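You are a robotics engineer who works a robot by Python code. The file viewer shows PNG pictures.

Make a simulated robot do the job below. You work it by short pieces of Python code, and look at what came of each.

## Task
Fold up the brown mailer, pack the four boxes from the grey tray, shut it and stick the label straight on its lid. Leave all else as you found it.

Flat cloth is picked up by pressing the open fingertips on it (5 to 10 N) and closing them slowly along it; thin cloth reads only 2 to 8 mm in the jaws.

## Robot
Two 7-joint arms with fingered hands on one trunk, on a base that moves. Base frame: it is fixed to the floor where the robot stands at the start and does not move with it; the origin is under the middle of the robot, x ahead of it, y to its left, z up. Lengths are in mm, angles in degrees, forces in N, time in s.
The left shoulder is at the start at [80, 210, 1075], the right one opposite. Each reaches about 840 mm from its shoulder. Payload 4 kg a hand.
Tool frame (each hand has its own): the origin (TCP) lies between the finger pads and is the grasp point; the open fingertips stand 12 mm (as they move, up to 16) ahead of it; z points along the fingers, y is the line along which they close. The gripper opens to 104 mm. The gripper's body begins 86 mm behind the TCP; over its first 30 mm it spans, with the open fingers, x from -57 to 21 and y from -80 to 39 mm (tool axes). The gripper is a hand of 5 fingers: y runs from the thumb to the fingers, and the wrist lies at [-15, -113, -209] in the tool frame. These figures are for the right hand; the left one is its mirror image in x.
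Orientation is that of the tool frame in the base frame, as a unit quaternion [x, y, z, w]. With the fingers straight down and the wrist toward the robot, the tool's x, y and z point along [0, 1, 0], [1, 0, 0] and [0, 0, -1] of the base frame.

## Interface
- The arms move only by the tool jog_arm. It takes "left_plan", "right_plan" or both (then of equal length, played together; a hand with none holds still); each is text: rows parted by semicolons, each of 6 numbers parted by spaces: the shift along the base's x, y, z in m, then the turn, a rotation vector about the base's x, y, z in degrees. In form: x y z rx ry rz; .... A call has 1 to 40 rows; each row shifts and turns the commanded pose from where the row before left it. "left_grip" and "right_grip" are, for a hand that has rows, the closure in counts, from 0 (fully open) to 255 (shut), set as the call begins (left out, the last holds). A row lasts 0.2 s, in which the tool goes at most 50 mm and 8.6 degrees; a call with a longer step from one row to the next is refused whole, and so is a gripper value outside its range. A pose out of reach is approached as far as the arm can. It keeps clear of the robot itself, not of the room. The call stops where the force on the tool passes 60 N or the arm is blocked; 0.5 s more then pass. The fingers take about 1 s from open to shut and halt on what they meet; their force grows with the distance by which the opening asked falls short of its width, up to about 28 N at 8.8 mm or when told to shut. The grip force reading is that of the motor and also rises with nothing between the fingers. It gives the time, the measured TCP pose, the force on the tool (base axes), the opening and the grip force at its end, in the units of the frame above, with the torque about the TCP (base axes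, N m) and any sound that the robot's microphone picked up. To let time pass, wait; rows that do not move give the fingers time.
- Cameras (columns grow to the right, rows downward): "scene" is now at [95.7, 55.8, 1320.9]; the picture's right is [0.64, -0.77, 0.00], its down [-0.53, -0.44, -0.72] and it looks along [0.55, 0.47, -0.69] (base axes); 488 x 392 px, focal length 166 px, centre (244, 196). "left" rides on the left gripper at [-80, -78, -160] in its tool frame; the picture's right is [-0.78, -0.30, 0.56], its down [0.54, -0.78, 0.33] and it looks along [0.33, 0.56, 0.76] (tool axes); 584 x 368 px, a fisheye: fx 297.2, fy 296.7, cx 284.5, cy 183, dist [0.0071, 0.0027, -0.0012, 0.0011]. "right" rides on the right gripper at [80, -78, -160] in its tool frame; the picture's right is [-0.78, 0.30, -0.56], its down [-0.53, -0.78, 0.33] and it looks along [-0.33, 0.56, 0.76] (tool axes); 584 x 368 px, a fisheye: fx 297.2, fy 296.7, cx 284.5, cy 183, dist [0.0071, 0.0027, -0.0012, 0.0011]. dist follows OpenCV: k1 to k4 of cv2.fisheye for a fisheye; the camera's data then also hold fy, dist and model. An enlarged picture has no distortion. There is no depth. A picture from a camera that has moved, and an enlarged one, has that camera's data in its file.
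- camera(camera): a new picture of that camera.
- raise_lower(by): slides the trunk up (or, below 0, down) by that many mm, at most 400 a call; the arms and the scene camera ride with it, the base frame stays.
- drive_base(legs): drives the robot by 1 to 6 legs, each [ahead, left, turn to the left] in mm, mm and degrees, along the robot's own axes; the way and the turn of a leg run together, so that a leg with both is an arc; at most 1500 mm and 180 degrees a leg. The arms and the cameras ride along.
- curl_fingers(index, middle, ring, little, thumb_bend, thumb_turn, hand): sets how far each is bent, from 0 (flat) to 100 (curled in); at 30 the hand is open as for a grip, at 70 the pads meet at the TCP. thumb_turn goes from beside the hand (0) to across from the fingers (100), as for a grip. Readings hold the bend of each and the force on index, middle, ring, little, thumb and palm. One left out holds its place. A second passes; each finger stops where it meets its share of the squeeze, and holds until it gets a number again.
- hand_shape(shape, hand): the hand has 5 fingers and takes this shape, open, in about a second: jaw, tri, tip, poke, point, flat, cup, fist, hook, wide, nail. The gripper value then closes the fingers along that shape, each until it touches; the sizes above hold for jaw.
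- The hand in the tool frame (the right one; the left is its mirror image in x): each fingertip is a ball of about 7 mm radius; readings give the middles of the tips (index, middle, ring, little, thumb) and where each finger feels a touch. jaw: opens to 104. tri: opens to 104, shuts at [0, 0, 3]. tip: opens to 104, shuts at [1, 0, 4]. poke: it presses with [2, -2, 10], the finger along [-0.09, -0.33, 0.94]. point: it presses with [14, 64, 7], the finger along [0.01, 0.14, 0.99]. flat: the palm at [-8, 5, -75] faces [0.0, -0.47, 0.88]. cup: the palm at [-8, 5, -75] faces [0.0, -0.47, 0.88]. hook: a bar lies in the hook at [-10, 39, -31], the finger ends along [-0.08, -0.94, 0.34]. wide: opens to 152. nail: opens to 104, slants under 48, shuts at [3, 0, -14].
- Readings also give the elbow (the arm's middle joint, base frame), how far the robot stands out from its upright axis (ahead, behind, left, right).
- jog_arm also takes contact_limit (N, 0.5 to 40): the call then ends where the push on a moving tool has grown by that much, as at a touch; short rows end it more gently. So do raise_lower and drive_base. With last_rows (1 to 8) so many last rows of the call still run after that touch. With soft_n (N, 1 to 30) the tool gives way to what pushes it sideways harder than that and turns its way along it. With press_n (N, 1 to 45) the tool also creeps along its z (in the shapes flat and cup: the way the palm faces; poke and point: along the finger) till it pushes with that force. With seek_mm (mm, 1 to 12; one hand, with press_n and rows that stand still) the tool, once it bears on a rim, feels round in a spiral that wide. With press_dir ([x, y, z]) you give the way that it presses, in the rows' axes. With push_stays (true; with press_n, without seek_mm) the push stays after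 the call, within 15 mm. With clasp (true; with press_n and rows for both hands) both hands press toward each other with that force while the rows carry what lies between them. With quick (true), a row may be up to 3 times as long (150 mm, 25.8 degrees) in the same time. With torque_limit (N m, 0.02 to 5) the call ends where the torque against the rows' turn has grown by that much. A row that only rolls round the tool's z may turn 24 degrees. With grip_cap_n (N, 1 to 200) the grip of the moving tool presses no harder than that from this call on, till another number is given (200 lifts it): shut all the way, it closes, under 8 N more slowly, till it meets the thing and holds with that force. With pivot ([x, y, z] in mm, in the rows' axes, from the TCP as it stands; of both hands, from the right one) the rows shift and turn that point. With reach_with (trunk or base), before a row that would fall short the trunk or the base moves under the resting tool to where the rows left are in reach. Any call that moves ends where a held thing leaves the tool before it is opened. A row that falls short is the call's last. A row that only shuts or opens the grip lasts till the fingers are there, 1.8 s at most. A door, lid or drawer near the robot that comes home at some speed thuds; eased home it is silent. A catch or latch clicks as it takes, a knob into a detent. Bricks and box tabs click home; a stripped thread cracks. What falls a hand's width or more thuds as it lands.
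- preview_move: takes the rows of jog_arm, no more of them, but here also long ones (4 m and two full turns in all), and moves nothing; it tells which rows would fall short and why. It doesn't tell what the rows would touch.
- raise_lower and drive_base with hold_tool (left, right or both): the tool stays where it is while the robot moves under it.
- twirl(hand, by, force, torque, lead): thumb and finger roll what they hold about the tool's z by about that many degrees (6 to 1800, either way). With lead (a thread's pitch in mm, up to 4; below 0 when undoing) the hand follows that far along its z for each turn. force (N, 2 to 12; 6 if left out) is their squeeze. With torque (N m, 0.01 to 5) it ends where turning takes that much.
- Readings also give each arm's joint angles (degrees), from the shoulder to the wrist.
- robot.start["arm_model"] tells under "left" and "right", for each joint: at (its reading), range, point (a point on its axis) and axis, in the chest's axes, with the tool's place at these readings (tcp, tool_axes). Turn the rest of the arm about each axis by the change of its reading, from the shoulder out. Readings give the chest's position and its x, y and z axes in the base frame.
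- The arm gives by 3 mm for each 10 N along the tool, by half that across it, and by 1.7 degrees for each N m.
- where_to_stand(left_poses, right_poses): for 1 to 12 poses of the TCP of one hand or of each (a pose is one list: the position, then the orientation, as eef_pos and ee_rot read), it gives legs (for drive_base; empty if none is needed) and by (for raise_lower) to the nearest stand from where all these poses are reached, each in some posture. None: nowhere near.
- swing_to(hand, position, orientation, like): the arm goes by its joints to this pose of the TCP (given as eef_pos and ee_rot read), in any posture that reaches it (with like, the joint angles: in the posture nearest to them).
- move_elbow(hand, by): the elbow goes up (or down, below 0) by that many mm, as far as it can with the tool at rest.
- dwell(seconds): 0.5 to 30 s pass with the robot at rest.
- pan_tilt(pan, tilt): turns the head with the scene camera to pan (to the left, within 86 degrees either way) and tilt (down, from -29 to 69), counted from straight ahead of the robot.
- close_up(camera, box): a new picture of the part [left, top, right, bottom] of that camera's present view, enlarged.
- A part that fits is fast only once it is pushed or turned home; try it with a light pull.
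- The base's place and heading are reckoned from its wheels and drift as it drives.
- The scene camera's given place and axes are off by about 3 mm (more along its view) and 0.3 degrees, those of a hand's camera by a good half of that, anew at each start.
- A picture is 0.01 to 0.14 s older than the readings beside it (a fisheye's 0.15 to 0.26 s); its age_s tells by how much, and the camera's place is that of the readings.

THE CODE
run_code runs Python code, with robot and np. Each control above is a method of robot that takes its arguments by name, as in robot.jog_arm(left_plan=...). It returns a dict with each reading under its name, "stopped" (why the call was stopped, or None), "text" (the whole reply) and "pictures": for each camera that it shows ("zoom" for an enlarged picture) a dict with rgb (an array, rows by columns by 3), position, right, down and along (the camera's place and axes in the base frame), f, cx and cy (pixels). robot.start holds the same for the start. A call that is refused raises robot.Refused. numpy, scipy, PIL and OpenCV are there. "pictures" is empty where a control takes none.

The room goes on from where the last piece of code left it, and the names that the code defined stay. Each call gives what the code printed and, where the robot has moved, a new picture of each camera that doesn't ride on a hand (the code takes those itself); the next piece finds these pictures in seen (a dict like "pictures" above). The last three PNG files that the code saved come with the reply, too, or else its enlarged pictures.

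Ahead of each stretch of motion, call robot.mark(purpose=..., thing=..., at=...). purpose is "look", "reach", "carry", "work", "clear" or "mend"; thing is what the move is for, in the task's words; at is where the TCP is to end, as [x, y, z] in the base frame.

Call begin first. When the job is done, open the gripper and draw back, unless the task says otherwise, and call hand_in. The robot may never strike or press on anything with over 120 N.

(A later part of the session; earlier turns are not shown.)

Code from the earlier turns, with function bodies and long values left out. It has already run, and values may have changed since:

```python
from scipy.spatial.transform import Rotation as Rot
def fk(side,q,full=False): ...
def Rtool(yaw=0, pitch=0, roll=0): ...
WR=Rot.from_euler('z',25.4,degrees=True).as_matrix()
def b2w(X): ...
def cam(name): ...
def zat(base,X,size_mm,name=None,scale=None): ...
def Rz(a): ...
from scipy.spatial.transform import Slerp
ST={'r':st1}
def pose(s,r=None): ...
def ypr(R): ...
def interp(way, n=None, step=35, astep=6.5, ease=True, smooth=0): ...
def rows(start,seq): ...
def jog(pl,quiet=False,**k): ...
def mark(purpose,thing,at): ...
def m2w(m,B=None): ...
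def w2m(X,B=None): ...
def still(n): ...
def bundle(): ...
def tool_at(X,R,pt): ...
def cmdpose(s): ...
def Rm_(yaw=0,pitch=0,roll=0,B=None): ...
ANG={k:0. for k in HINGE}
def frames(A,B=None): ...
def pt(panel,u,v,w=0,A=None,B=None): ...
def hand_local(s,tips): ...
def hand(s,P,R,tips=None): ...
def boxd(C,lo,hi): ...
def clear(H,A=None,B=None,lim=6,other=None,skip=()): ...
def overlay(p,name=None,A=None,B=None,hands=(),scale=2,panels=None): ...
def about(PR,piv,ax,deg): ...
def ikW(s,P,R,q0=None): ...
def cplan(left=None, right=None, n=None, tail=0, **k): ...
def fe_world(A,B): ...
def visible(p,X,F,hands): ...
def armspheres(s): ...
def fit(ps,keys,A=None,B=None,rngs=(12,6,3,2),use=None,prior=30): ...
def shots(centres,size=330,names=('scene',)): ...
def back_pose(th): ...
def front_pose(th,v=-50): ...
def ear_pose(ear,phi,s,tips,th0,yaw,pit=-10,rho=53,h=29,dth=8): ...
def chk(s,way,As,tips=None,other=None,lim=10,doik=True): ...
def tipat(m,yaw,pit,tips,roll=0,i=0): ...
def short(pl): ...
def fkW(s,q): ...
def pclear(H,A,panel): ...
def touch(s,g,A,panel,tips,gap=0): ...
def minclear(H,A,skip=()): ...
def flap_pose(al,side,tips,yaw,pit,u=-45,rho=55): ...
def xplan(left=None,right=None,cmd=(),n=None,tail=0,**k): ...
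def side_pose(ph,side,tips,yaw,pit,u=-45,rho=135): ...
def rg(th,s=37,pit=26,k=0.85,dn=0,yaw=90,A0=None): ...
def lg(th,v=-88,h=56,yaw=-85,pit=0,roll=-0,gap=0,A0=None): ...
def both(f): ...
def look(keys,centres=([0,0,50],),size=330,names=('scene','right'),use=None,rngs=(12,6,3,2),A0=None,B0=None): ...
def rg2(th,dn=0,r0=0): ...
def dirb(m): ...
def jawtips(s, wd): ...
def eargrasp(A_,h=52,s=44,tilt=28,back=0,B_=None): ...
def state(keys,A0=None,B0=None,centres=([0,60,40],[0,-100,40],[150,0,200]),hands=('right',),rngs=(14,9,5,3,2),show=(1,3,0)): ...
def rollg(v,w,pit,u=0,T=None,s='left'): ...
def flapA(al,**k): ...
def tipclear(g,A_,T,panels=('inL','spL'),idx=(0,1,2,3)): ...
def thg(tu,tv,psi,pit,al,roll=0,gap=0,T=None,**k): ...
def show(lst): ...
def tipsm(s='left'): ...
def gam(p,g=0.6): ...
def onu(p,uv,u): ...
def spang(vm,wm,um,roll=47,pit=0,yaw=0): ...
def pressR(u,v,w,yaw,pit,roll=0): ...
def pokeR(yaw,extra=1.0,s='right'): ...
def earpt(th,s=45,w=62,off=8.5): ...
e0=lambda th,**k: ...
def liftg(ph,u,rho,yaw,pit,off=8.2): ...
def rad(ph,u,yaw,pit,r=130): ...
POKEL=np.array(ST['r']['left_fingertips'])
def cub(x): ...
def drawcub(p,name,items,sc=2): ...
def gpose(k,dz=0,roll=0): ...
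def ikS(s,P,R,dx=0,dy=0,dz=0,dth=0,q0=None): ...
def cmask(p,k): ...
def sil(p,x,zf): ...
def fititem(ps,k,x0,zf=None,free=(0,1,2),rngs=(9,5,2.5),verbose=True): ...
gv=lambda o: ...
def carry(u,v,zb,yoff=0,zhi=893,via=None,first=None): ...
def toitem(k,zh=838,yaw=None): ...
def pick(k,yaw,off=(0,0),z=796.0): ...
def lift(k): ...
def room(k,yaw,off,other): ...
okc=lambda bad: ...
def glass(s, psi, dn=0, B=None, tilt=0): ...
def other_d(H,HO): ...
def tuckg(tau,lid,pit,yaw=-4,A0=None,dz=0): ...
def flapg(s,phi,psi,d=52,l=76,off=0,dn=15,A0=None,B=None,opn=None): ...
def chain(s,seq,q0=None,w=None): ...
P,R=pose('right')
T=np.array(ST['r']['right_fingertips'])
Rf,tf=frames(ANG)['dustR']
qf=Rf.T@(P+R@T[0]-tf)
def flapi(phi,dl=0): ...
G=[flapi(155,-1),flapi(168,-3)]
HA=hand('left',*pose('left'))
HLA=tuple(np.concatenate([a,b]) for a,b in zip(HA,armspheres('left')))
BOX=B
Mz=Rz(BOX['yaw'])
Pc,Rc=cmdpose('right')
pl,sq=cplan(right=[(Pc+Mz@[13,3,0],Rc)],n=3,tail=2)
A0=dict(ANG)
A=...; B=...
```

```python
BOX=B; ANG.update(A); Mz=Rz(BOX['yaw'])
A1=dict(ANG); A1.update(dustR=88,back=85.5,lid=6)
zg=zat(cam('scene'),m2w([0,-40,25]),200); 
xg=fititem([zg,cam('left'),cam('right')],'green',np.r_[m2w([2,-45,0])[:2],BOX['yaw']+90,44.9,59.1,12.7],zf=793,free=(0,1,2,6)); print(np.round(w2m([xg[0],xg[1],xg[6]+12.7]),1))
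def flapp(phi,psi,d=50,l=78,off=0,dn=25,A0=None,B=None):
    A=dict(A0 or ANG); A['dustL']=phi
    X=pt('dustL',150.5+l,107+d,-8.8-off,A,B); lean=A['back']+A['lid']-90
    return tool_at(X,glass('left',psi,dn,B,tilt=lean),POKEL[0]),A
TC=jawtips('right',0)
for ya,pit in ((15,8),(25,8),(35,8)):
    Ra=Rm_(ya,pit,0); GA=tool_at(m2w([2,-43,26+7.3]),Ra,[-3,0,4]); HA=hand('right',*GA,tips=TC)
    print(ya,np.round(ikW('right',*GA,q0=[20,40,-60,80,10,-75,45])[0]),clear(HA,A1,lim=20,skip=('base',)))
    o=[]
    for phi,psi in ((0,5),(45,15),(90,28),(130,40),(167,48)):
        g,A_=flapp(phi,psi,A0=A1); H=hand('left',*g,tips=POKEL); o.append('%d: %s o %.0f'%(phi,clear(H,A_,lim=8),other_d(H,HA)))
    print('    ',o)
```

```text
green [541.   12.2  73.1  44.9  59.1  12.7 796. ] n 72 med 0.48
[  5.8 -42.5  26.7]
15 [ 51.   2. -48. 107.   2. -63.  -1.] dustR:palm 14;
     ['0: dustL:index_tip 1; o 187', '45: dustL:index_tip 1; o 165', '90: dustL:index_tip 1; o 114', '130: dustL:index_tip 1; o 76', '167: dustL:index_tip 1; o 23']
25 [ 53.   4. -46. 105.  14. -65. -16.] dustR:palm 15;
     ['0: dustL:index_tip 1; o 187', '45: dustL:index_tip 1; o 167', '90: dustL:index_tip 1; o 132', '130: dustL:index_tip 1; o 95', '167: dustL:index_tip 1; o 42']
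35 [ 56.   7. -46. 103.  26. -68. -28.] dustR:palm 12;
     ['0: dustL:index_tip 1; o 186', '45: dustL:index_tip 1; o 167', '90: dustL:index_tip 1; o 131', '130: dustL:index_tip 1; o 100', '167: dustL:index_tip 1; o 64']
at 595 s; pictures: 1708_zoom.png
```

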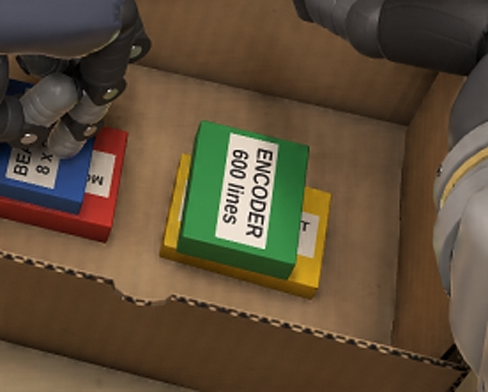

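```python
P,R=pose('right'); PL,RL=pose('left')
Ra=Rm_(25,8,0); GA=tool_at(m2w([4,-41,26.5+7.3]),Ra,[-3,0,4])
sl=Slerp([0,1],Rot.from_matrix([R,Ra]))
wr=[(m2w([-5,-56,156]),R),(m2w([-45,-52,155]),sl(0.12).as_matrix()),(m2w([-38,-42,135]),sl(0.55).as_matrix()),(m2w([-12,-38,100]),sl(0.9).as_matrix()),(GA[0]+[0,0,28],Ra),(GA[0]+[0,0,4],Ra)]
wl=[(PL+[0,0,16],RL),(m2w([-20,55,95]),Rm_(-56,21,-4)),(m2w([-32,150,115]),Rm_(-42,20,-20)),(m2w([25,218,140]),Rm_(-15,10,-48)),flapp(0,5,d=92,off=12,A0=A1)[0],flapp(0,5,d=50,off=8,A0=A1)[0]]
pl,sq=cplan(left=wl,right=wr,smooth=1,step=32,astep=7,tail=1); print(len(sq['left']),short(pl))
T=jawtips('right',10)
for i,(a,b) in enumerate(zip(sq['left'],sq['right'])):
    HL=hand('left',*a,tips=POKEL); HR=hand('right',*b,tips=T)
    print(i,np.round(w2m(a[0])),np.round(w2m(b[0])),clear(HL,A1,lim=12,skip=('base',)),'|',clear(HR,A1,lim=12,skip=('base',)),'o %.0f'%other_d(HL,HR))
```

```text
21 right hand would fall short: row 13, 14, 15, 16, 17 (row 13: the arm would meet the robot's body; short by 6.0 mm and 6.0 degrees; another posture of 
0 [ 9. 28. 30.] [ 41. -54. 152.]  | dustR:middle -9; o 69
1 [ 9. 28. 41.] [ 29. -55. 153.]  | dustR:middle -9; o 63
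2 [ 8. 29. 59.] [ 11. -56. 155.]  | dustR:middle -6; o 58
3 [-8. 39. 81.] [-14. -56. 156.]  |  o 65
4 [-21.  59.  97.] [-42. -53. 155.]  |  o 84
5 [-27.  90. 105.] [-45. -50. 154.]  |  o 113
6 [-32. 124. 110.] [-45. -48. 152.]  |  o 146
7 [-32. 149. 115.] [-44. -46. 149.]  |  o 171
8 [-28. 165. 120.] [-43. -44. 145.]  |  o 187
9 [-21. 181. 125.] [-41. -43. 140.]  |  o 202
10 [-10. 195. 130.] [-38. -42. 136.]  |  o 213
11 [  3. 207. 134.] [-35. -41. 131.]  |  o 224
12 [ 17. 215. 138.] [-31. -40. 125.]  |  o 232
13 [ 36. 220. 142.] [-25. -40. 118.]  |  o 237
14 [ 66. 219. 147.] [-18. -39. 110.]  | dustR:palm 10; o 238
15 [ 93. 211. 150.] [-10. -38.  97.]  | dustR:palm 10; o 233
16 [102. 197. 151.] [  1. -38.  75.]  |  o 219
17 [101. 179. 151.] [  2. -39.  57.]  |  o 202
18 [ 98. 165. 151.] [  2. -39.  46.] dustL:thumb 9; |  o 190
19 [ 97. 161. 151.] [  2. -39.  42.] dustL:thumb 6; |  o 186
20 [ 97. 161. 151.] [  2. -39.  42.] dustL:thumb 6; |  o 186
at 595 s; pictures: scene
```

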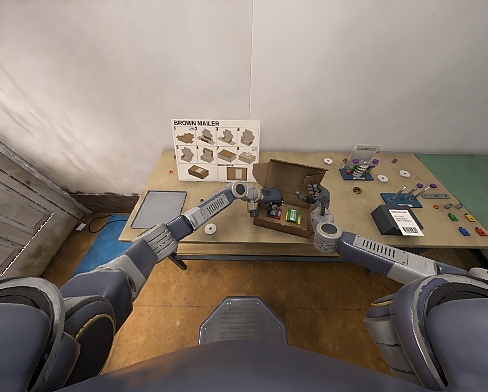

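```python
def fkW(s,q):
    r=ST['r']; C=b2w(r['chest position']); Rc=WR.T@np.array(r['chest axes']).T
    p,R,pts,axs=fk(s,np.array(q,float),True); return Rc@p+C,Rc@R,pts@Rc.T+C
def simswing(s,g0,g1,like,q0=None,A=None,tips=None,other=None,n=10):
    qa=ikW(s,*g0,q0=q0)[0]; qb=ikW(s,*g1,q0=like)[0]; print(np.round(qa),np.round(qb))
    for t in np.linspace(0,1,n+1):
        p,R,pts=fkW(s,qa+(qb-qa)*t); H=hand(s,p,R,tips=tips)
        print('  %.1f'%t,np.round(w2m(p)),np.round(ypr(R)),'elb',np.round(pts[3]),clear(H,A,lim=30,skip=('base',)),'' if other is None else 'o %.0f'%other_d(H,other))
    return qb
g0=(m2w([-50,-60,155]),R); g1=(m2w([-55,-50,135]),Rm_(25,18,8))
qb=simswing('right',g0,g1,[50,20,-55,105,14,-65,-5],A=A1,tips=T)
```

```text
[  84.   64. -143.  127.  138.   73.   -5.] [ 49.  -6. -28. 127.  27. -75. -22.]
  0.0 [-50. -60. 155.] [-52.   9.  65.] elb [ 146. -253. 1080.]  
  0.1 [-43.  30. 246.] [-1. 47. 76.] elb [ 157. -234. 1045.]  
  0.2 [-61.  85. 334.] [56. 95. 68.] elb [ 166. -211. 1013.]  
  0.3 [-88. 113. 401.] [ 68. 101.  52.] elb [ 171. -182.  983.]  
  0.4 [-108.  125.  438.] [67. 97. 38.] elb [ 172. -151.  957.]  
  0.5 [-109.  129.  447.] [61. 91. 27.] elb [ 169. -116.  935.]  
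  0.6 [-90. 124. 429.] [52. 83. 19.] elb [162. -81. 918.]  
  0.7 [-57. 105. 386.] [41. 72. 14.] elb [149. -45. 906.]  
  0.8 [-27.  68. 318.] [29. 57. 11.] elb [133. -10. 900.]  
  0.9 [-20.  14. 230.] [19. 39.  9.] elb [113.  24. 899.] tuck:ring 8; 
  1.0 [-55. -50. 135.] [ 9. 18.  8.] elb [ 90.  54. 902.]
at 595 s; pictures: none, as the robot has not moved
```

```python
def tryr(w,**k):
    pl,sq=cplan(right=w,smooth=1,step=32,astep=7,tail=1); t=robot.preview_move(**pl)['text'].split('\n')[0]; return pl,sq,t[:260]
for ps_,dn_,pos in ((10,30,[-15,-140,155]),(0,35,[-15,-140,155]),(20,40,[-25,-110,155]),(5,45,[-25,-120,155]),(-10,40,[-20,-130,155])):
    w=[(m2w([-5,-70,155]),glass('right',38,30)),(m2w(pos),glass('right',ps_,dn_)),(m2w([-45,-95,150]),Rtool(-5,18,32)),(m2w([-35,-48,125]),Rtool(5,16,6)),(m2w([-8,-36,92]),Ra),(GA[0]+[0,0,28],Ra),(GA[0]+[0,0,4],Ra)]
    pl,sq=cplan(left=wl,right=w,smooth=1,step=32,astep=7,tail=1); print(ps_,dn_,len(sq['left']),short(pl))
```

```text
10 30 24 every row is in reach
0 35 25 right hand would fall short: row 17, 18, 19, 20 (row 17: the arm would meet the robot's body; short by 15.0 mm and 7.0 degrees; another posture of the
20 40 22 right hand would fall short: row 14, 15, 16, 17 (row 14: the arm would meet the robot's body; short by 8.0 mm and 3.0 degrees; another posture of the 
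5 45 24 right hand would fall short: row 16, 17, 18, 19 (row 16: the arm would meet the robot's body; short by 7.0 mm and 3.0 degrees; another posture of the 
-10 40 27 every row is in reach
at 595 s; pictures: scene
```

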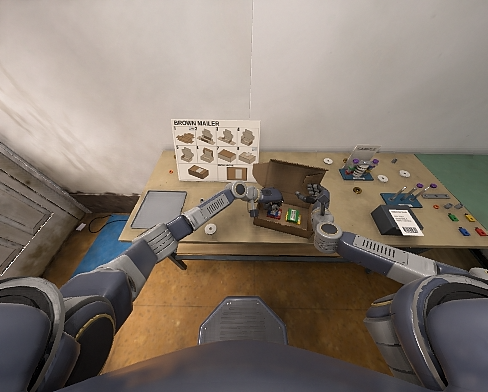

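```python
def mk(ps_,dn_,pos,p3=[-45,-95,150]):
    return [(m2w([-10,-70,155]),glass('right',38,30)),(m2w(pos),glass('right',ps_,dn_)),(m2w(p3),Rtool(-5,18,32)),(m2w([-35,-48,130]),Rtool(5,16,6)),(m2w([-8,-34,92]),Ra),(GA[0]+[0,0,28],Ra),(GA[0]+[0,0,4],Ra)]
for a in ((10,30,[-25,-140,155]),(10,25,[-25,-140,155]),(5,25,[-25,-140,155]),(0,25,[-25,-140,155]),(-10,35,[-25,-130,155]),(-10,40,[-28,-130,155]),(-15,40,[-28,-130,155]),(15,25,[-25,-130,155])):
    pl,sq=cplan(left=wl,right=mk(*a),smooth=1,step=32,astep=7,tail=1)
    cl=[clear(hand('right',*b,tips=jawtips('right',5)),A1,lim=14,skip=('base',)) for b in sq['right'][3:]]
    print(a,len(sq['left']),short(pl)[:60],[c for c in cl if c])
```

```text
(10, 30, [-25, -140, 155]) 24 every row is in reach ['dustR:middle 2;', 'dustR:middle 9;', 'dustR:index 12;', 'dustR:palm 14;']
(10, 25, [-25, -140, 155]) 25 every row is in reach ['dustR:middle 1;', 'dustR:middle 8;', 'dustR:index 12;', 'dustR:palm 14;']
(5, 25, [-25, -140, 155]) 26 every row is in reach ['dustR:middle -0;', 'dustR:middle 7;', 'dustR:middle 11;', 'dustR:palm 14;']
(0, 25, [-25, -140, 155]) 27 every row is in reach ['dustR:middle -1;', 'dustR:middle 6;', 'dustR:middle 9;', 'dustR:index 11;', 'dustR:palm 14;', 'dustR:palm 14;']
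(-10, 35, [-25, -130, 155]) 27 right hand would fall short: row 18, 20, 21, 22 (row 18: the ['dustR:middle 0;', 'dustR:middle 6;', 'dustR:middle 7;', 'dustR:middle 8;', 'dustR:index 9;', 'dustR:index 11;', 'dustR:palm 14;']
(-10, 40, [-28, -130, 155]) 27 every row is in reach ['dustR:middle -1;', 'dustR:middle 6;', 'dustR:middle 8;', 'dustR:middle 9;', 'dustR:index 11;', 'dustR:index 13;', 'dustR:palm 14;', 'dustR:palm 14;']
(-15, 40, [-28, -130, 155]) 28 every row is in reach ['dustR:middle -1;', 'dustR:middle 6;', 'dustR:middle 7;', 'dustR:middle 8;', 'dustR:middle 10;', 'dustR:index 11;', 'dustR:index 14;', 'dustR:palm 14;', 'dustR:palm 14;']
(15, 25, [-25, -130, 155]) 25 right hand would fall short: row 17, 18, 19, 20 (row 17: the ['dustR:middle -0;', 'dustR:middle 8;', 'dustR:index 11;', 'dustR:palm 14;']
at 595 s; pictures: scene
```

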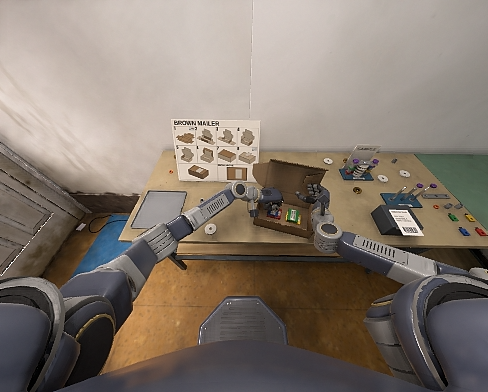

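```python
w=[(m2w([-18,-66,155]),glass('right',38,28)),(m2w([-38,-145,155]),glass('right',5,25)),(m2w([-50,-95,150]),Rtool(-5,18,32)),(m2w([-35,-46,125]),Rtool(5,16,6))]
c0=cmdpose('right'); sr=interp([c0]+w,smooth=1,step=32,astep=7)
cl0=cmdpose('left'); sl_=[cl0]*2+interp([cl0]+wl[:5],n=len(sr)-2,smooth=1)
pl={'left_plan':rows(cl0,sl_),'right_plan':rows(c0,sr)}; t=short(pl); print(len(sr),t)
print(max(np.linalg.norm(a[0]-b[0]) for a,b in zip(sl_,sl_[1:])),min(other_d(hand('left',*a,tips=POKEL),hand('right',*b,tips=jawtips('right',30))) for a,b in zip(sl_,sr)))
if 'every' in t:
    mark('reach','mailer, held down through the packed boxes',GA[0])
    r=jog(pl,right_grip=255,grip_cap_n=20)
    ps,A,B=state(['x','y','yaw','lid','tuck','back','dustR','dustL'],A0=A1,centres=([60,90,130],[60,-90,130],[60,0,220],[0,0,30]),hands=('right','left'),rngs=(14,9,5,3,2),show=(4,5,1))
```

```text
21 every row is in reach
34.675688589116795 63.12662236313835
t 601.5 stopped: None
  left P [701.1 220.8 932.3] ypr [-14.9   3.1 -65.8] F [-0.9 -0.1  0.4] T [-0.04 -0.02  0.02] w 0.2 ff [0.0, 0.1, 0.0, 0.1, 0.0, 0.0] q [ 17.  51. -46.  47. 101. -49.  -3.] elb [336. 522. 999.]
  right P [502.4  20.9 906.1] ypr [ 4.9 16.6  6.5] F [ 0.4 -0.4 -0.9] T [ 0.01 -0.04  0.  ] w 0.3 ff [0.0, 0.0, 0.0, 0.0, 0.1, 0.0] q [  84.   68. -114.  124.   15.  -45.   65.] elb [ 143. -255. 1093.]
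   left joints allow a turn about the tool's z of : [40.0, -90.0]
   right joints allow a turn about the tool's z of : [70.0, -40.0]
fit: c [547.8  53.7 782. ] yaw -15.79 {'lid': 4.2, 'tuck': 51.5, 'back': 85.9, 'dustR': 89.5, 'dustL': -2.7} med 0.57 {'front': 47, 'tuck': 100, 'dustL': 66, 'earFL': 17, 'earBL': 17, 'outL': 23, 'inL': 59, 'base': 38, 'dustR': 47, 'earFR': 5, 'outR': 13, 'inR': 18}
L  | R
at 602 s; pictures: scene, a.png, b.png, c.png
```

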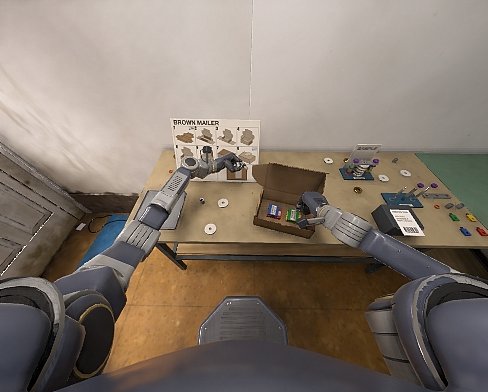

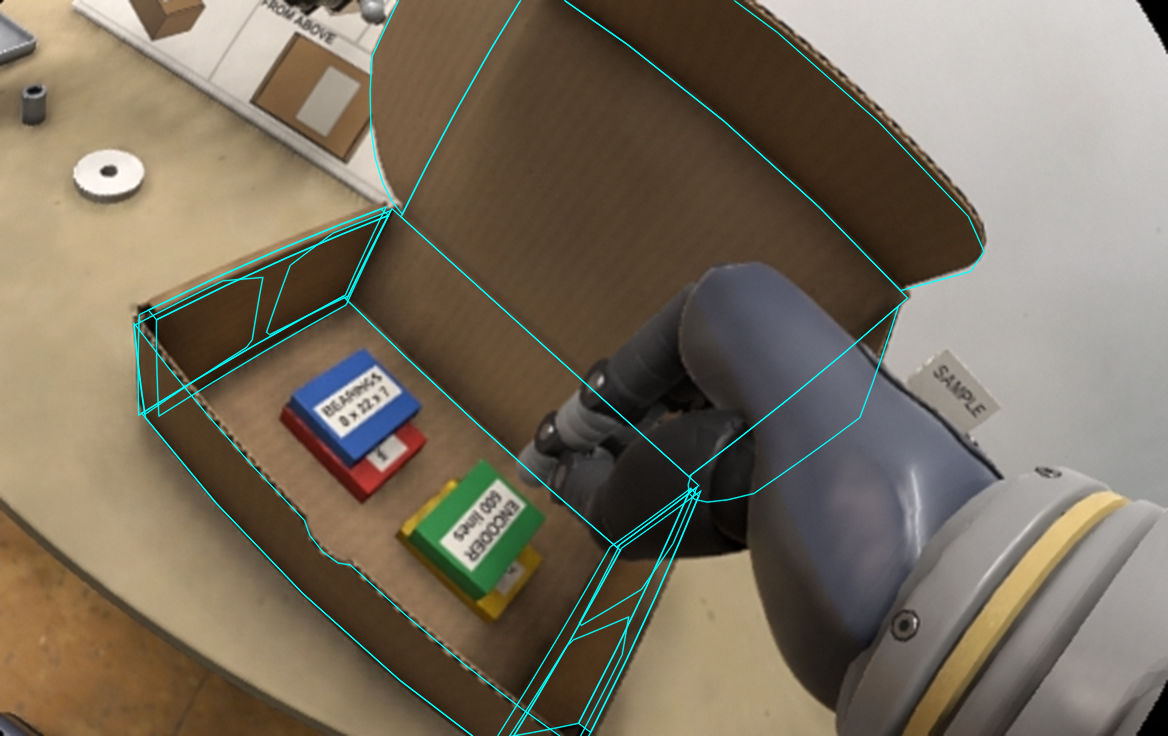

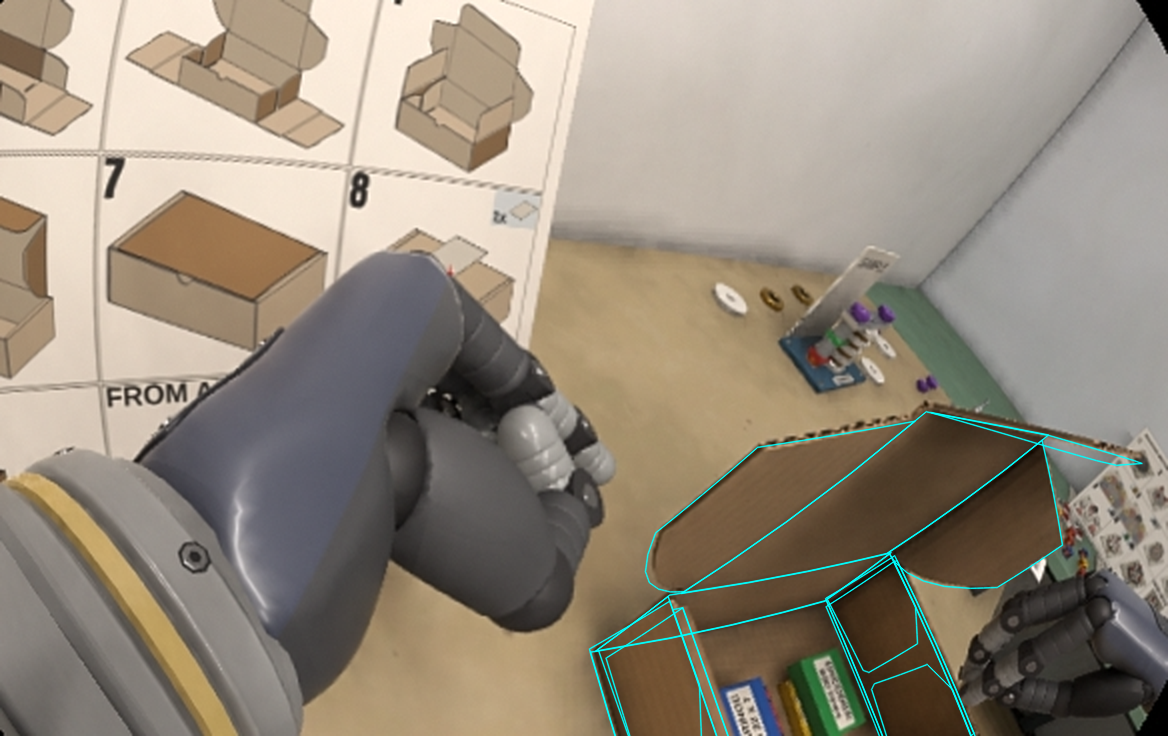

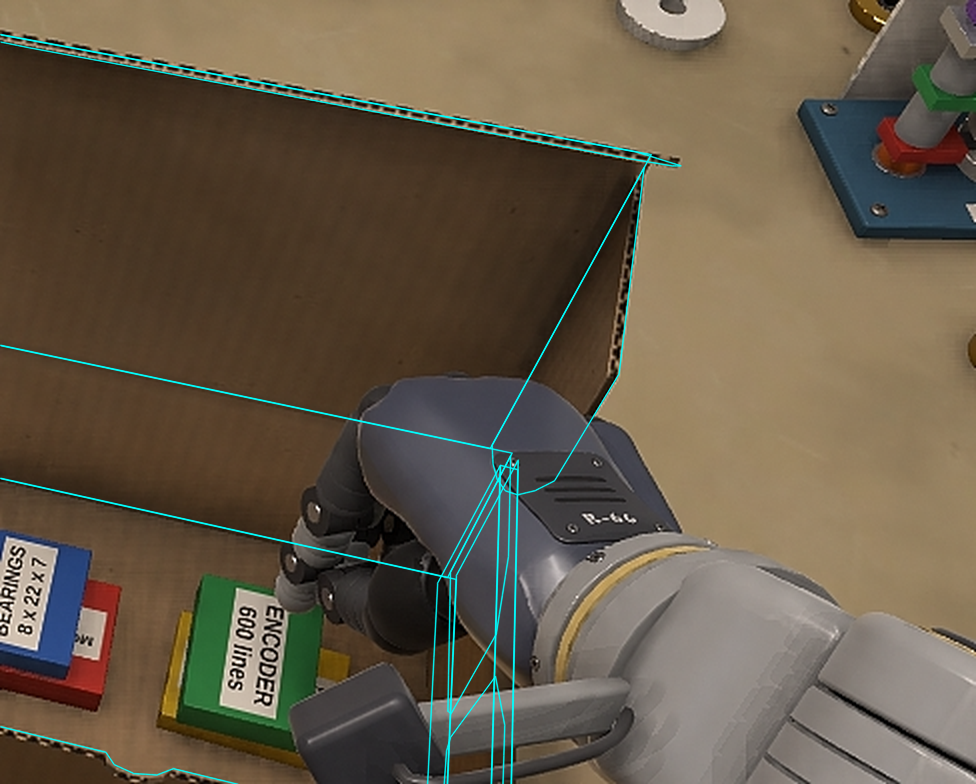

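```python
BOX=B; ANG.update(A); ANG['dustL']=0; Mz=Rz(BOX['yaw'])
xg=fititem([zat(cam('scene'),m2w([0,-40,25]),200),cam('left'),cam('right')],'green',xg[:6],zf=796,free=(0,1,2,6)); mg=w2m([xg[0],xg[1],xg[6]+12.7]); print(mg)
Ra=Rm_(25,8,0); GA=tool_at(m2w([mg[0]-1,mg[1]+2,26.5+7.3]),Ra,[-3,0,4])
wr=[(m2w([-10,-34,92]),Ra),(GA[0]+[0,0,28],Ra),(GA[0]+[0,0,3],Ra)]
wl=[flapp(0,5,d=50,off=7)[0]]
pl,sq=cplan(left=wl,right=wr,smooth=1,step=22,astep=5,tail=1); t=short(pl); print(len(sq['left']),t)
cl=[clear(hand('right',*b),lim=10,skip=('base',)) for b in sq['right']]; print([c for c in cl if c])
if 'every' in t:
    r=jog(pl); tipsm('right'); tipsm('left')
    zat(cam('right'),pose('right')[0],120,'a.png'); zat(cam('left'),pose('left')[0],160,'b.png')
```

```text
green [540.1  13.5  73.8  44.9  59.1  12.7 796.4] n 79 med 0.50
[  3.546 -40.708  27.1  ]
9 every row is in reach
[]
t 603.5 stopped: None
  left P [685.1 181.7 933.2] ypr [-10.5  -0.2 -65.3] F [-0.  -0.1  0.2] T [-0.02 -0.    0.03] w 0.2 ff [0.0, 0.0, 0.1, 0.0, 0.0, 0.0] q [ 16.  49. -51.  54.  97. -42.   7.] elb [334. 521. 992.]
  right P [538.2  18.8 822.8] ypr [ 9.4  6.7 -0.1] F [-0.7 -0.  -0.2] T [-0.   -0.03  0.  ] w 0.3 ff [0.0, 0.0, 0.1, 0.0, 0.1, 0.0] q [  68.   68. -116.  106.   22.  -43.   60.] elb [ 216. -246. 1092.]
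   left joints allow a turn about the tool's z of : [50.0, -90.0]
   right joints allow a turn about the tool's z of : [90.0, -40.0]
right tips m [[-2.0, -30.0, 38.0], [10.0, -43.0, 37.0], [15.0, -59.0, 42.0], [22.0, -72.0, 54.0], [4.0, -36.0, 42.0]] touch []
left tips m [[97.0, 157.0, 151.0], [89.0, 207.0, 163.0], [85.0, 220.0, 151.0], [82.0, 231.0, 144.0], [91.0, 195.0, 175.0]] touch []
at 604 s; pictures: scene, a.png, b.png
```

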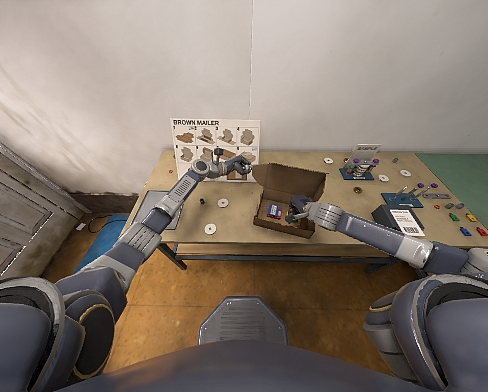

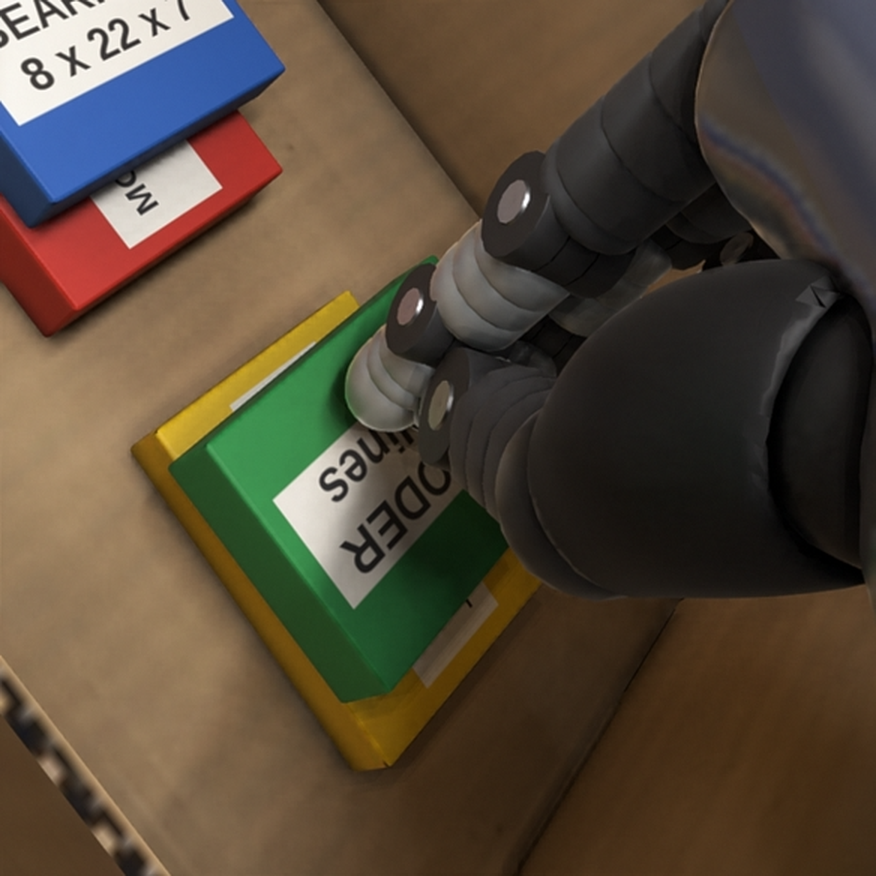

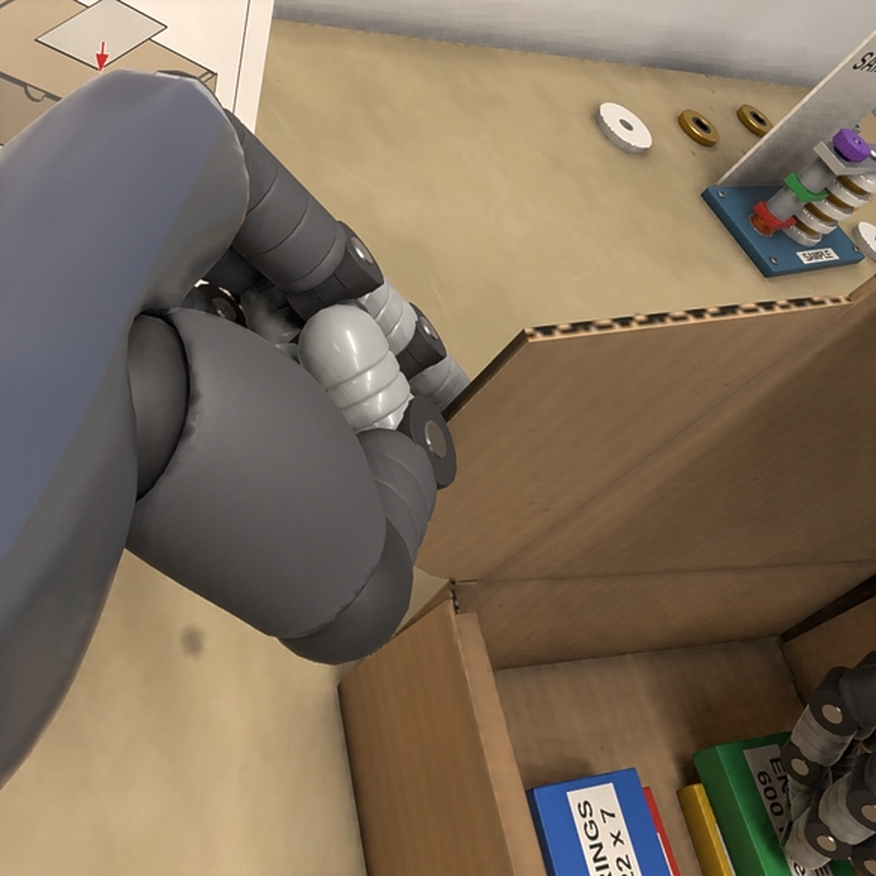

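```python
mark('work','left side flap of the mailer lid',m2w([72,66,155]))
r=jog({'right_plan':still(5)},press_n=14,press_dir=[0,0,-1],push_stays=True); tipsm('right')
def Al(back,lid): A=dict(ANG); A['back']=back; A['lid']=lid; return A
SW=[(0,5,86,4),(15,8,88,5),(30,12,89,6),(45,16,89,6),(60,20,89,6),(75,24,88,5),(90,28,87,5),(105,32,86,4),(120,36,85.5,3),(135,40,85.3,2),(150,44,85,2),(166,47,84,2.5)]
G=[flapp(phi,psi,d=48,A0=Al(b,l_)) for phi,psi,b,l_ in SW]
HA=hand('right',*pose('right')); HRA=tuple(np.concatenate([a,b]) for a,b in zip(HA,armspheres('right')))
for g,A_ in G: H=hand('left',*g); print(np.round(w2m(g[0])),clear(H,A_,lim=8),'o %.0f'%other_d(H,HRA))
pl,sq=cplan(left=[g[0] for g in G],n=17,smooth=1,tail=2); t=short(pl); print(t)
```

```text
t 604.8 stopped: None
  right P [539.2  20.  818.4] ypr [ 9.4  7.4 -0.3] F [-0.1 -1.4 15. ] T [-0.08 -0.02 -0.03] w 0.3 ff [0.0, 0.0, 0.0, 0.0, 0.0, 0.1] q [  68.   67. -116.  105.   21.  -43.   60.] elb [ 217. -241. 1088.]
   left_mean force : [0.08, 0.22, -0.05]
   right_mean force : [0.76, -0.87, 10.91]
   right_still pressing with : 14
   right joints allow a turn about the tool's z of : [100.0, -40.0]
right tips m [[-3.0, -28.0, 34.0], [9.0, -42.0, 34.0], [16.0, -58.0, 37.0], [23.0, -70.0, 50.0], [4.0, -34.0, 38.0]] touch []
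[ 90. 159. 150.] dustL:index_tip 1; o 179
[ 71. 159. 150.] dustL:index_tip 1; o 173
[ 54. 157. 149.] dustL:index_tip 1; o 165
[ 42. 151. 148.] dustL:index_tip 1; o 157
[ 33. 142. 147.] dustL:index_tip 1; o 147
[ 30. 131. 148.] dustL:index_tip 1; o 137
[ 28. 119. 149.] dustL:index_tip 1; o 125
[ 31. 106. 150.] dustL:index_tip 1; o 114
[ 36.  94. 152.] dustL:index_tip 1; o 104
[ 44.  82. 152.] dustL:index_tip 1; o 87
[ 53.  73. 152.] dustL:index_tip 1; o 63
[ 66.  65. 151.] dustL:index_tip 1; o 44
every row is in reach
at 605 s; pictures: scene
```

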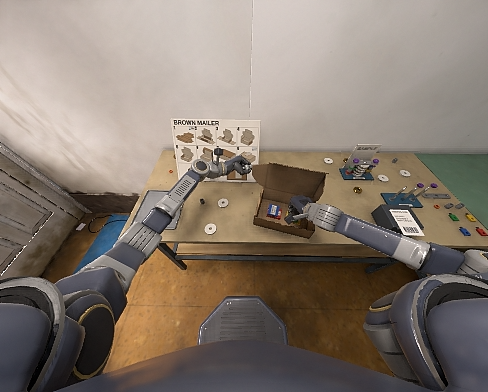

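```python
r=jog(pl); tipsm('left')
A0=Al(84,2.5); A0['dustL']=165
ps,A,B=state(['x','y','yaw','lid','tuck','back','dustR','dustL'],A0=A0,centres=([60,90,130],[60,-90,130],[60,0,220],[0,0,30]),hands=('right','left'),rngs=(14,9,5,3,2),show=(4,5,0))
```

```text
t 608.9 stopped: None
  left P [630.   99.9 934.2] ypr [ 34.1  -3.2 -62.2] F [-2.6  0.3 -0.1] T [ 0.01  0.02 -0.01] w 0.2 ff [1.6, 0.0, 0.0, 0.0, 0.0, 0.0] q [-13.  28. -36.  82. -23. -49. 116.] elb [254. 427. 926.]
   left_mean force : [-1.72, -0.28, 0.4]
   left_touch : [[-4.9, 1.8, 10.4], None, None, None, None]
   right_mean force : [-0.43, 0.36, 13.07]
   right_still pressing with : 14
   left joints allow a turn about the tool's z of : [350.0, -180.0]
left tips m [[67.0, 64.0, 154.0], [31.0, 96.0, 167.0], [18.0, 103.0, 155.0], [7.0, 109.0, 149.0], [40.0, 88.0, 176.0]] touch [[76.0, 60.0, 152.0], None, None, None, None]
fit: c [545.7  52.9 782. ] yaw -15.73 {'lid': 2.9, 'tuck': 48.8, 'back': 83.2, 'dustR': 90.3, 'dustL': 165.4} med 0.29 {'front': 39, 'tuck': 90, 'dustL': 49, 'earFL': 5, 'earBL': 6, 'outL': 4, 'inL': 19, 'base': 13, 'dustR': 71, 'outR': 6, 'inR': 6}
L lid:index 12; dustL:index_tip 2; | R
at 609 s; pictures: scene, a.png, b.png, c.png
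```

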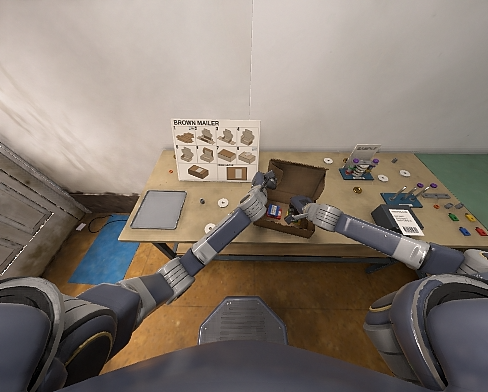

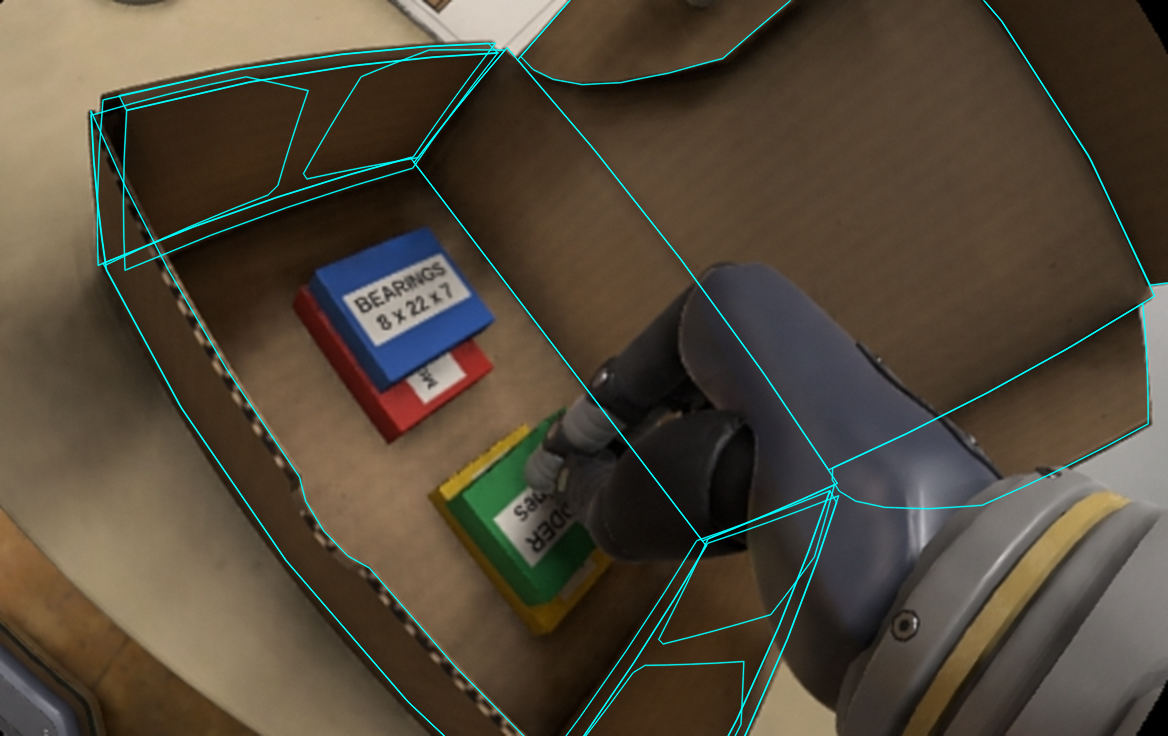

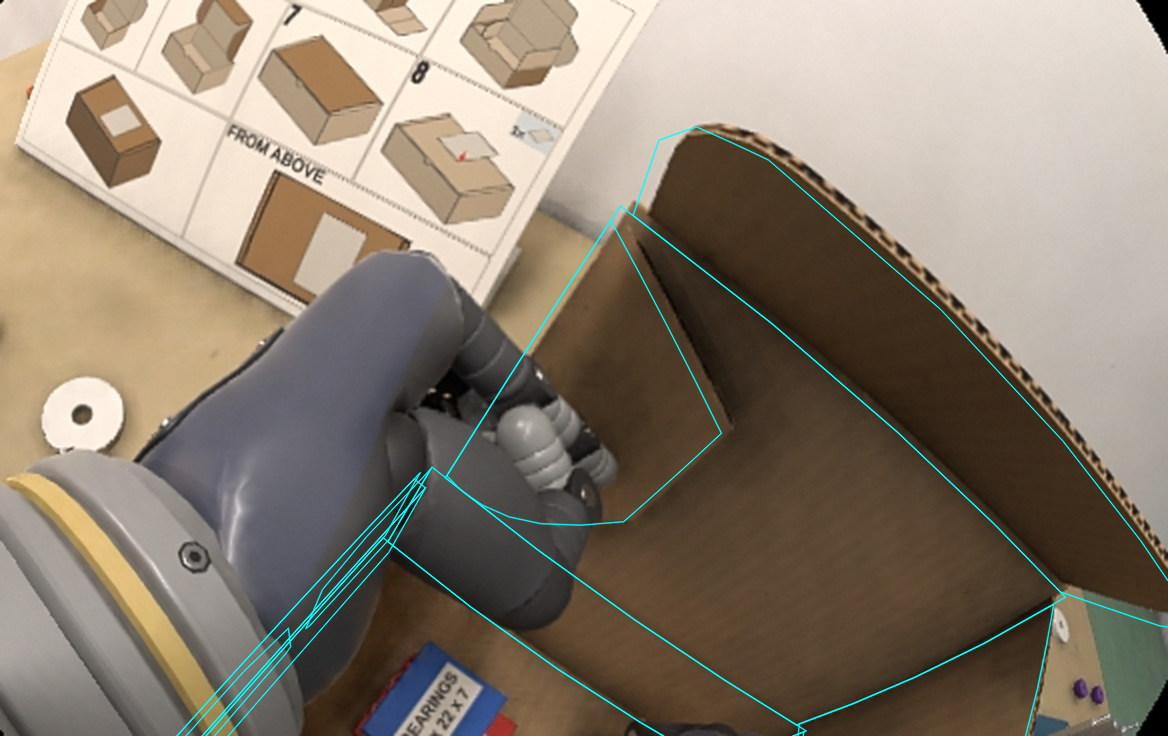

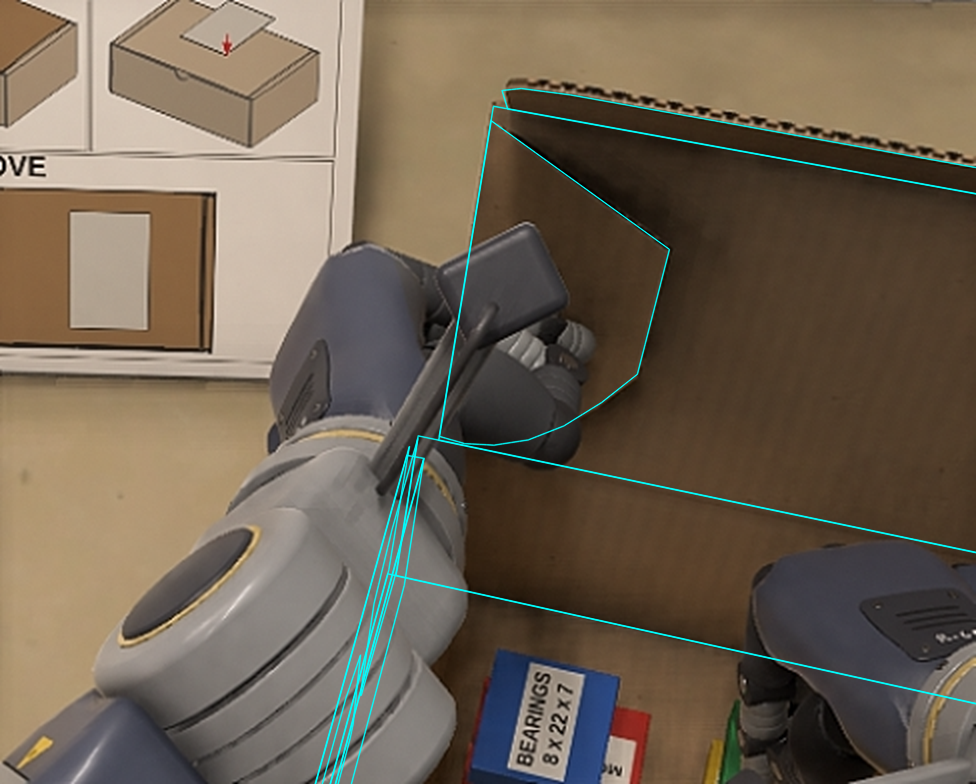

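```python
BOX=B; ANG.update(A); Mz=Rz(BOX['yaw'])
A1=dict(ANG); A1.update(dustL=88,dustR=89,back=85.7,lid=4,tuck=50.5)
def AT(th,tau,back=87,A0=None):
    A=dict(A0 or A1); A['back']=back; A['lid']=180-back-th; A['tuck']=tau; return A
def pk(yaw,gam_,s='left',B=None):
    Mb=Rz((B or BOX)['yaw']); ax=Mb@[0,1,0]
    return Rot.from_rotvec(-ax*np.radians(gam_)).as_matrix()@pokeR(yaw,s=s)
def tk(th,tau,gam_,back=87,d=45,off=0,v=0,yaw=-15,B=None):
    A=AT(th,tau,back); X=pt('tuck',299.5+d,v,-8.8-off,A,B); return tool_at(X,pk(yaw,gam_,B=B),POKEL[0]),A
P,R=pose('right'); PL,RL=pose('left')
g0,_=tk(90.3,50.5,10,85.7,off=6)
sl=Slerp([0,1],Rot.from_matrix([RL,g0[1]]))
wl=[(m2w([15,85,158]),RL),(m2w([-15,100,175]),sl(0.08).as_matrix()),(m2w([-22,85,240]),sl(0.4).as_matrix()),(m2w([5,35,295]),sl(0.8).as_matrix()),(g0[0]+[0,0,20],g0[1]),g0]
RS=Rm_(65,12,0)
wr=[(P+[0,0,25],R),(m2w([-22,-42,105]),Rm_(28,10,4)),(m2w([-38,-120,118]),Rm_(42,14,8)),(m2w([-5,-185,130]),Rm_(58,14,4)),(m2w([50,-190,135]),RS)]
pl,sq=cplan(left=wl,right=wr,smooth=1,step=30,astep=6.5,tail=1); print(len(sq['left']),short(pl))
for i,(a,b) in enumerate(zip(sq['left'],sq['right'])):
    HL=hand('left',*a,tips=POKEL); HR=hand('right',*b)
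    print(i,np.round(w2m(a[0])),np.round(w2m(b[0])),clear(HL,A1,lim=12,skip=('base',)),'|',clear(HR,A1,lim=12,skip=('base',)),'o %.0f'%other_d(HL,HR))
CL=[(90,52,10,85.7),(85,64,11,87),(76,73,13,89),(62,75,16,89),(48,72,19,88),(37,68,22,88)]; q=None
for k in CL:
    g,A_=tk(*k); HL=hand('left',*g,tips=POKEL); q,e,er,el=ikW('left',*g,q0=q if q is not None else [20,40,-60,80,10,-60,45])
    print(k,np.round(w2m(g[0])),np.round(q),round(e),clear(HL,A_,lim=10),'o %.0f'%other_d(HL,HR),clear(HR,A_,lim=12))
```

```text
21 every row is in reach
0 [ 64.  67. 152.] [  2. -35.  32.] lid:index 6; dustL:little -9; |  o 60
1 [ 54.  71. 153.] [  2. -35.  40.] dustL:ring -9; |  o 59
2 [ 37.  76. 154.] [  2. -35.  51.] dustL:index -7; |  o 61
3 [ 16.  85. 158.] [  2. -35.  67.] dustL:index -8; |  o 73
4 [-10.  98. 169.] [ -6. -37.  86.]  |  o 94
5 [-18.  99. 184.] [-18. -41. 101.]  |  o 99
6 [-21.  96. 200.] [-26. -46. 108.]  |  o 108
7 [-22.  92. 217.] [-34. -60. 111.]  | dustR:little 9; o 127
8 [-22.  87. 233.] [-38. -82. 114.]  | dustR:little 8; o 149
9 [-21.  83. 246.] [ -40. -104.  116.]  | dustR:ring 12; o 170
10 [-18.  75. 260.] [ -37. -123.  118.]  |  o 185
11 [-14.  66. 274.] [ -31. -140.  122.]  |  o 196
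12 [ -8.  55. 286.] [ -23. -159.  125.]  |  o 204
13 [ -0.  43. 293.] [ -14. -174.  128.]  |  o 209
14 [  9.  31. 295.] [  -5. -185.  130.]  |  o 206
15 [ 34.  15. 293.] [   8. -191.  132.]  |  o 194
16 [ 54.   4. 288.] [  25. -192.  133.]  |  o 183
17 [ 57.   3. 281.] [  39. -192.  134.]  |  o 176
18 [ 57.   3. 270.] [  47. -191.  135.] tuck:index_tip 10; |  o 170
19 [ 57.   3. 265.] [  50. -190.  135.] tuck:index_tip 7; |  o 168
20 [ 57.   3. 265.] [  50. -190.  135.] tuck:index_tip 7; |  o 168
(90, 52, 10, 85.7) [ 51.   3. 260.] [ -8.  58. -57.  85.   7. -62.  46.] 0 tuck:index_tip 1; o 166 
(85, 64, 11, 87) [ 28.   3. 249.] [ -8.  52. -56.  91.   2. -64.  45.] 0 tuck:index_tip 1; o 165 
(76, 73, 13, 89) [ -4.   3. 232.] [ -8.  43. -55.  97.  -7. -64.  44.] 0 tuck:index_tip 1; o 168 
(62, 75, 16, 89) [-39.   3. 206.] [ -9.  30. -54. 103. -19. -60.  42.] 0 tuck:index_tip 1; o 178 
(48, 72, 19, 88) [-66.   3. 177.] [ -9.  17. -53. 105. -30. -52.  42.] 0 tuck:index_tip 1; o 192 
(37, 68, 22, 88) [-84.   3. 150.] [ -9.   7. -52. 104. -42. -43.  45.] 0 tuck:index_tip 1; o 204
at 609 s; pictures: scene
```

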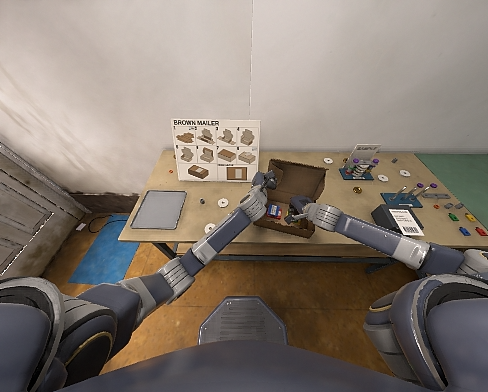

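```python
wr=[(P+[0,0,25],R),(m2w([-28,-42,105]),Rm_(28,10,4)),(m2w([-48,-120,118]),Rm_(42,14,8)),(m2w([-12,-188,130]),Rm_(58,14,4)),(m2w([50,-190,135]),RS)]
cl0=cmdpose('left'); c0=cmdpose('right')
sl_=interp([cl0]+wl,n=22,smooth=1); sr=[c0]*3+interp([c0]+wr,n=19,smooth=1)
pl={'left_plan':rows(cl0,sl_+sl_[-1:]),'right_plan':rows(c0,sr+sr[-1:])}; t=short(pl); print(t)
om=min(other_d(hand('left',*a,tips=POKEL),hand('right',*b)) for a,b in zip(sl_,sr)); print(om,[c for c in [clear(hand('right',*b),A1,lim=12,skip=('base',)) for b in sr] if c])
if 'every' in t and om>35:
    mark('reach','front tuck of the mailer lid',g0[0])
    r=jog(pl)
    ps,A,B=state(['x','y','yaw','lid','tuck','back','dustR','dustL','front'],A0=A1,centres=([60,90,130],[60,-90,130],[60,0,220],[0,0,30]),hands=('right','left'),rngs=(14,9,5,3,2),show=(4,5,0)); tipsm('left')
```

```text
every row is in reach
61.62954959136488 []
t 615.5 stopped: None
  left P [ 600.1   39.2 1045.9] ypr [-31.6  30.5  -2. ] F [-0.4 -0.6 -0.1] T [0.04 0.01 0.04] w 0.2 ff [0.1, 0.1, 0.0, 0.0, 0.1, 0.0] q [-12.  55. -50.  85.   4. -63.  41.] elb [ 367.  411. 1017.]
  right P [ 543.5 -145.4  916.8] ypr [47.9  7.4 -0.8] F [-0.4 -0.   0.3] T [-0.04  0.02 -0.02] w 0.3 ff [0.0, 0.0, 0.0, 0.1, 0.1, 0.0] q [ 70.  49. -49.  79.  77. -88. -59.] elb [ 193. -183.  989.]
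   left joints allow a turn about the tool's z of : [140.0, -130.0]
   right joints allow a turn about the tool's z of : [130.0, -120.0]
fit: c [548.2  53.  782. ] yaw -15.99 {'lid': 3.9, 'tuck': 49.0, 'back': 85.8, 'dustR': 89.0, 'dustL': 96.4, 'front': 84.2} med 0.64 {'front': 55, 'tuck': 32, 'dustL': 9, 'outL': 20, 'inL': 33, 'base': 42, 'dustR': 82, 'earFR': 16, 'earBR': 17, 'outR': 24, 'inR': 55}
L tuck:index_tip 4; | R 
left tips m [[58.0, -1.0, 262.0], [33.0, 18.0, 302.0], [31.0, 37.0, 307.0], [29.0, 49.0, 311.0], [32.0, 4.0, 298.0]] touch []
at 616 s; pictures: scene, a.png, b.png, c.png
```

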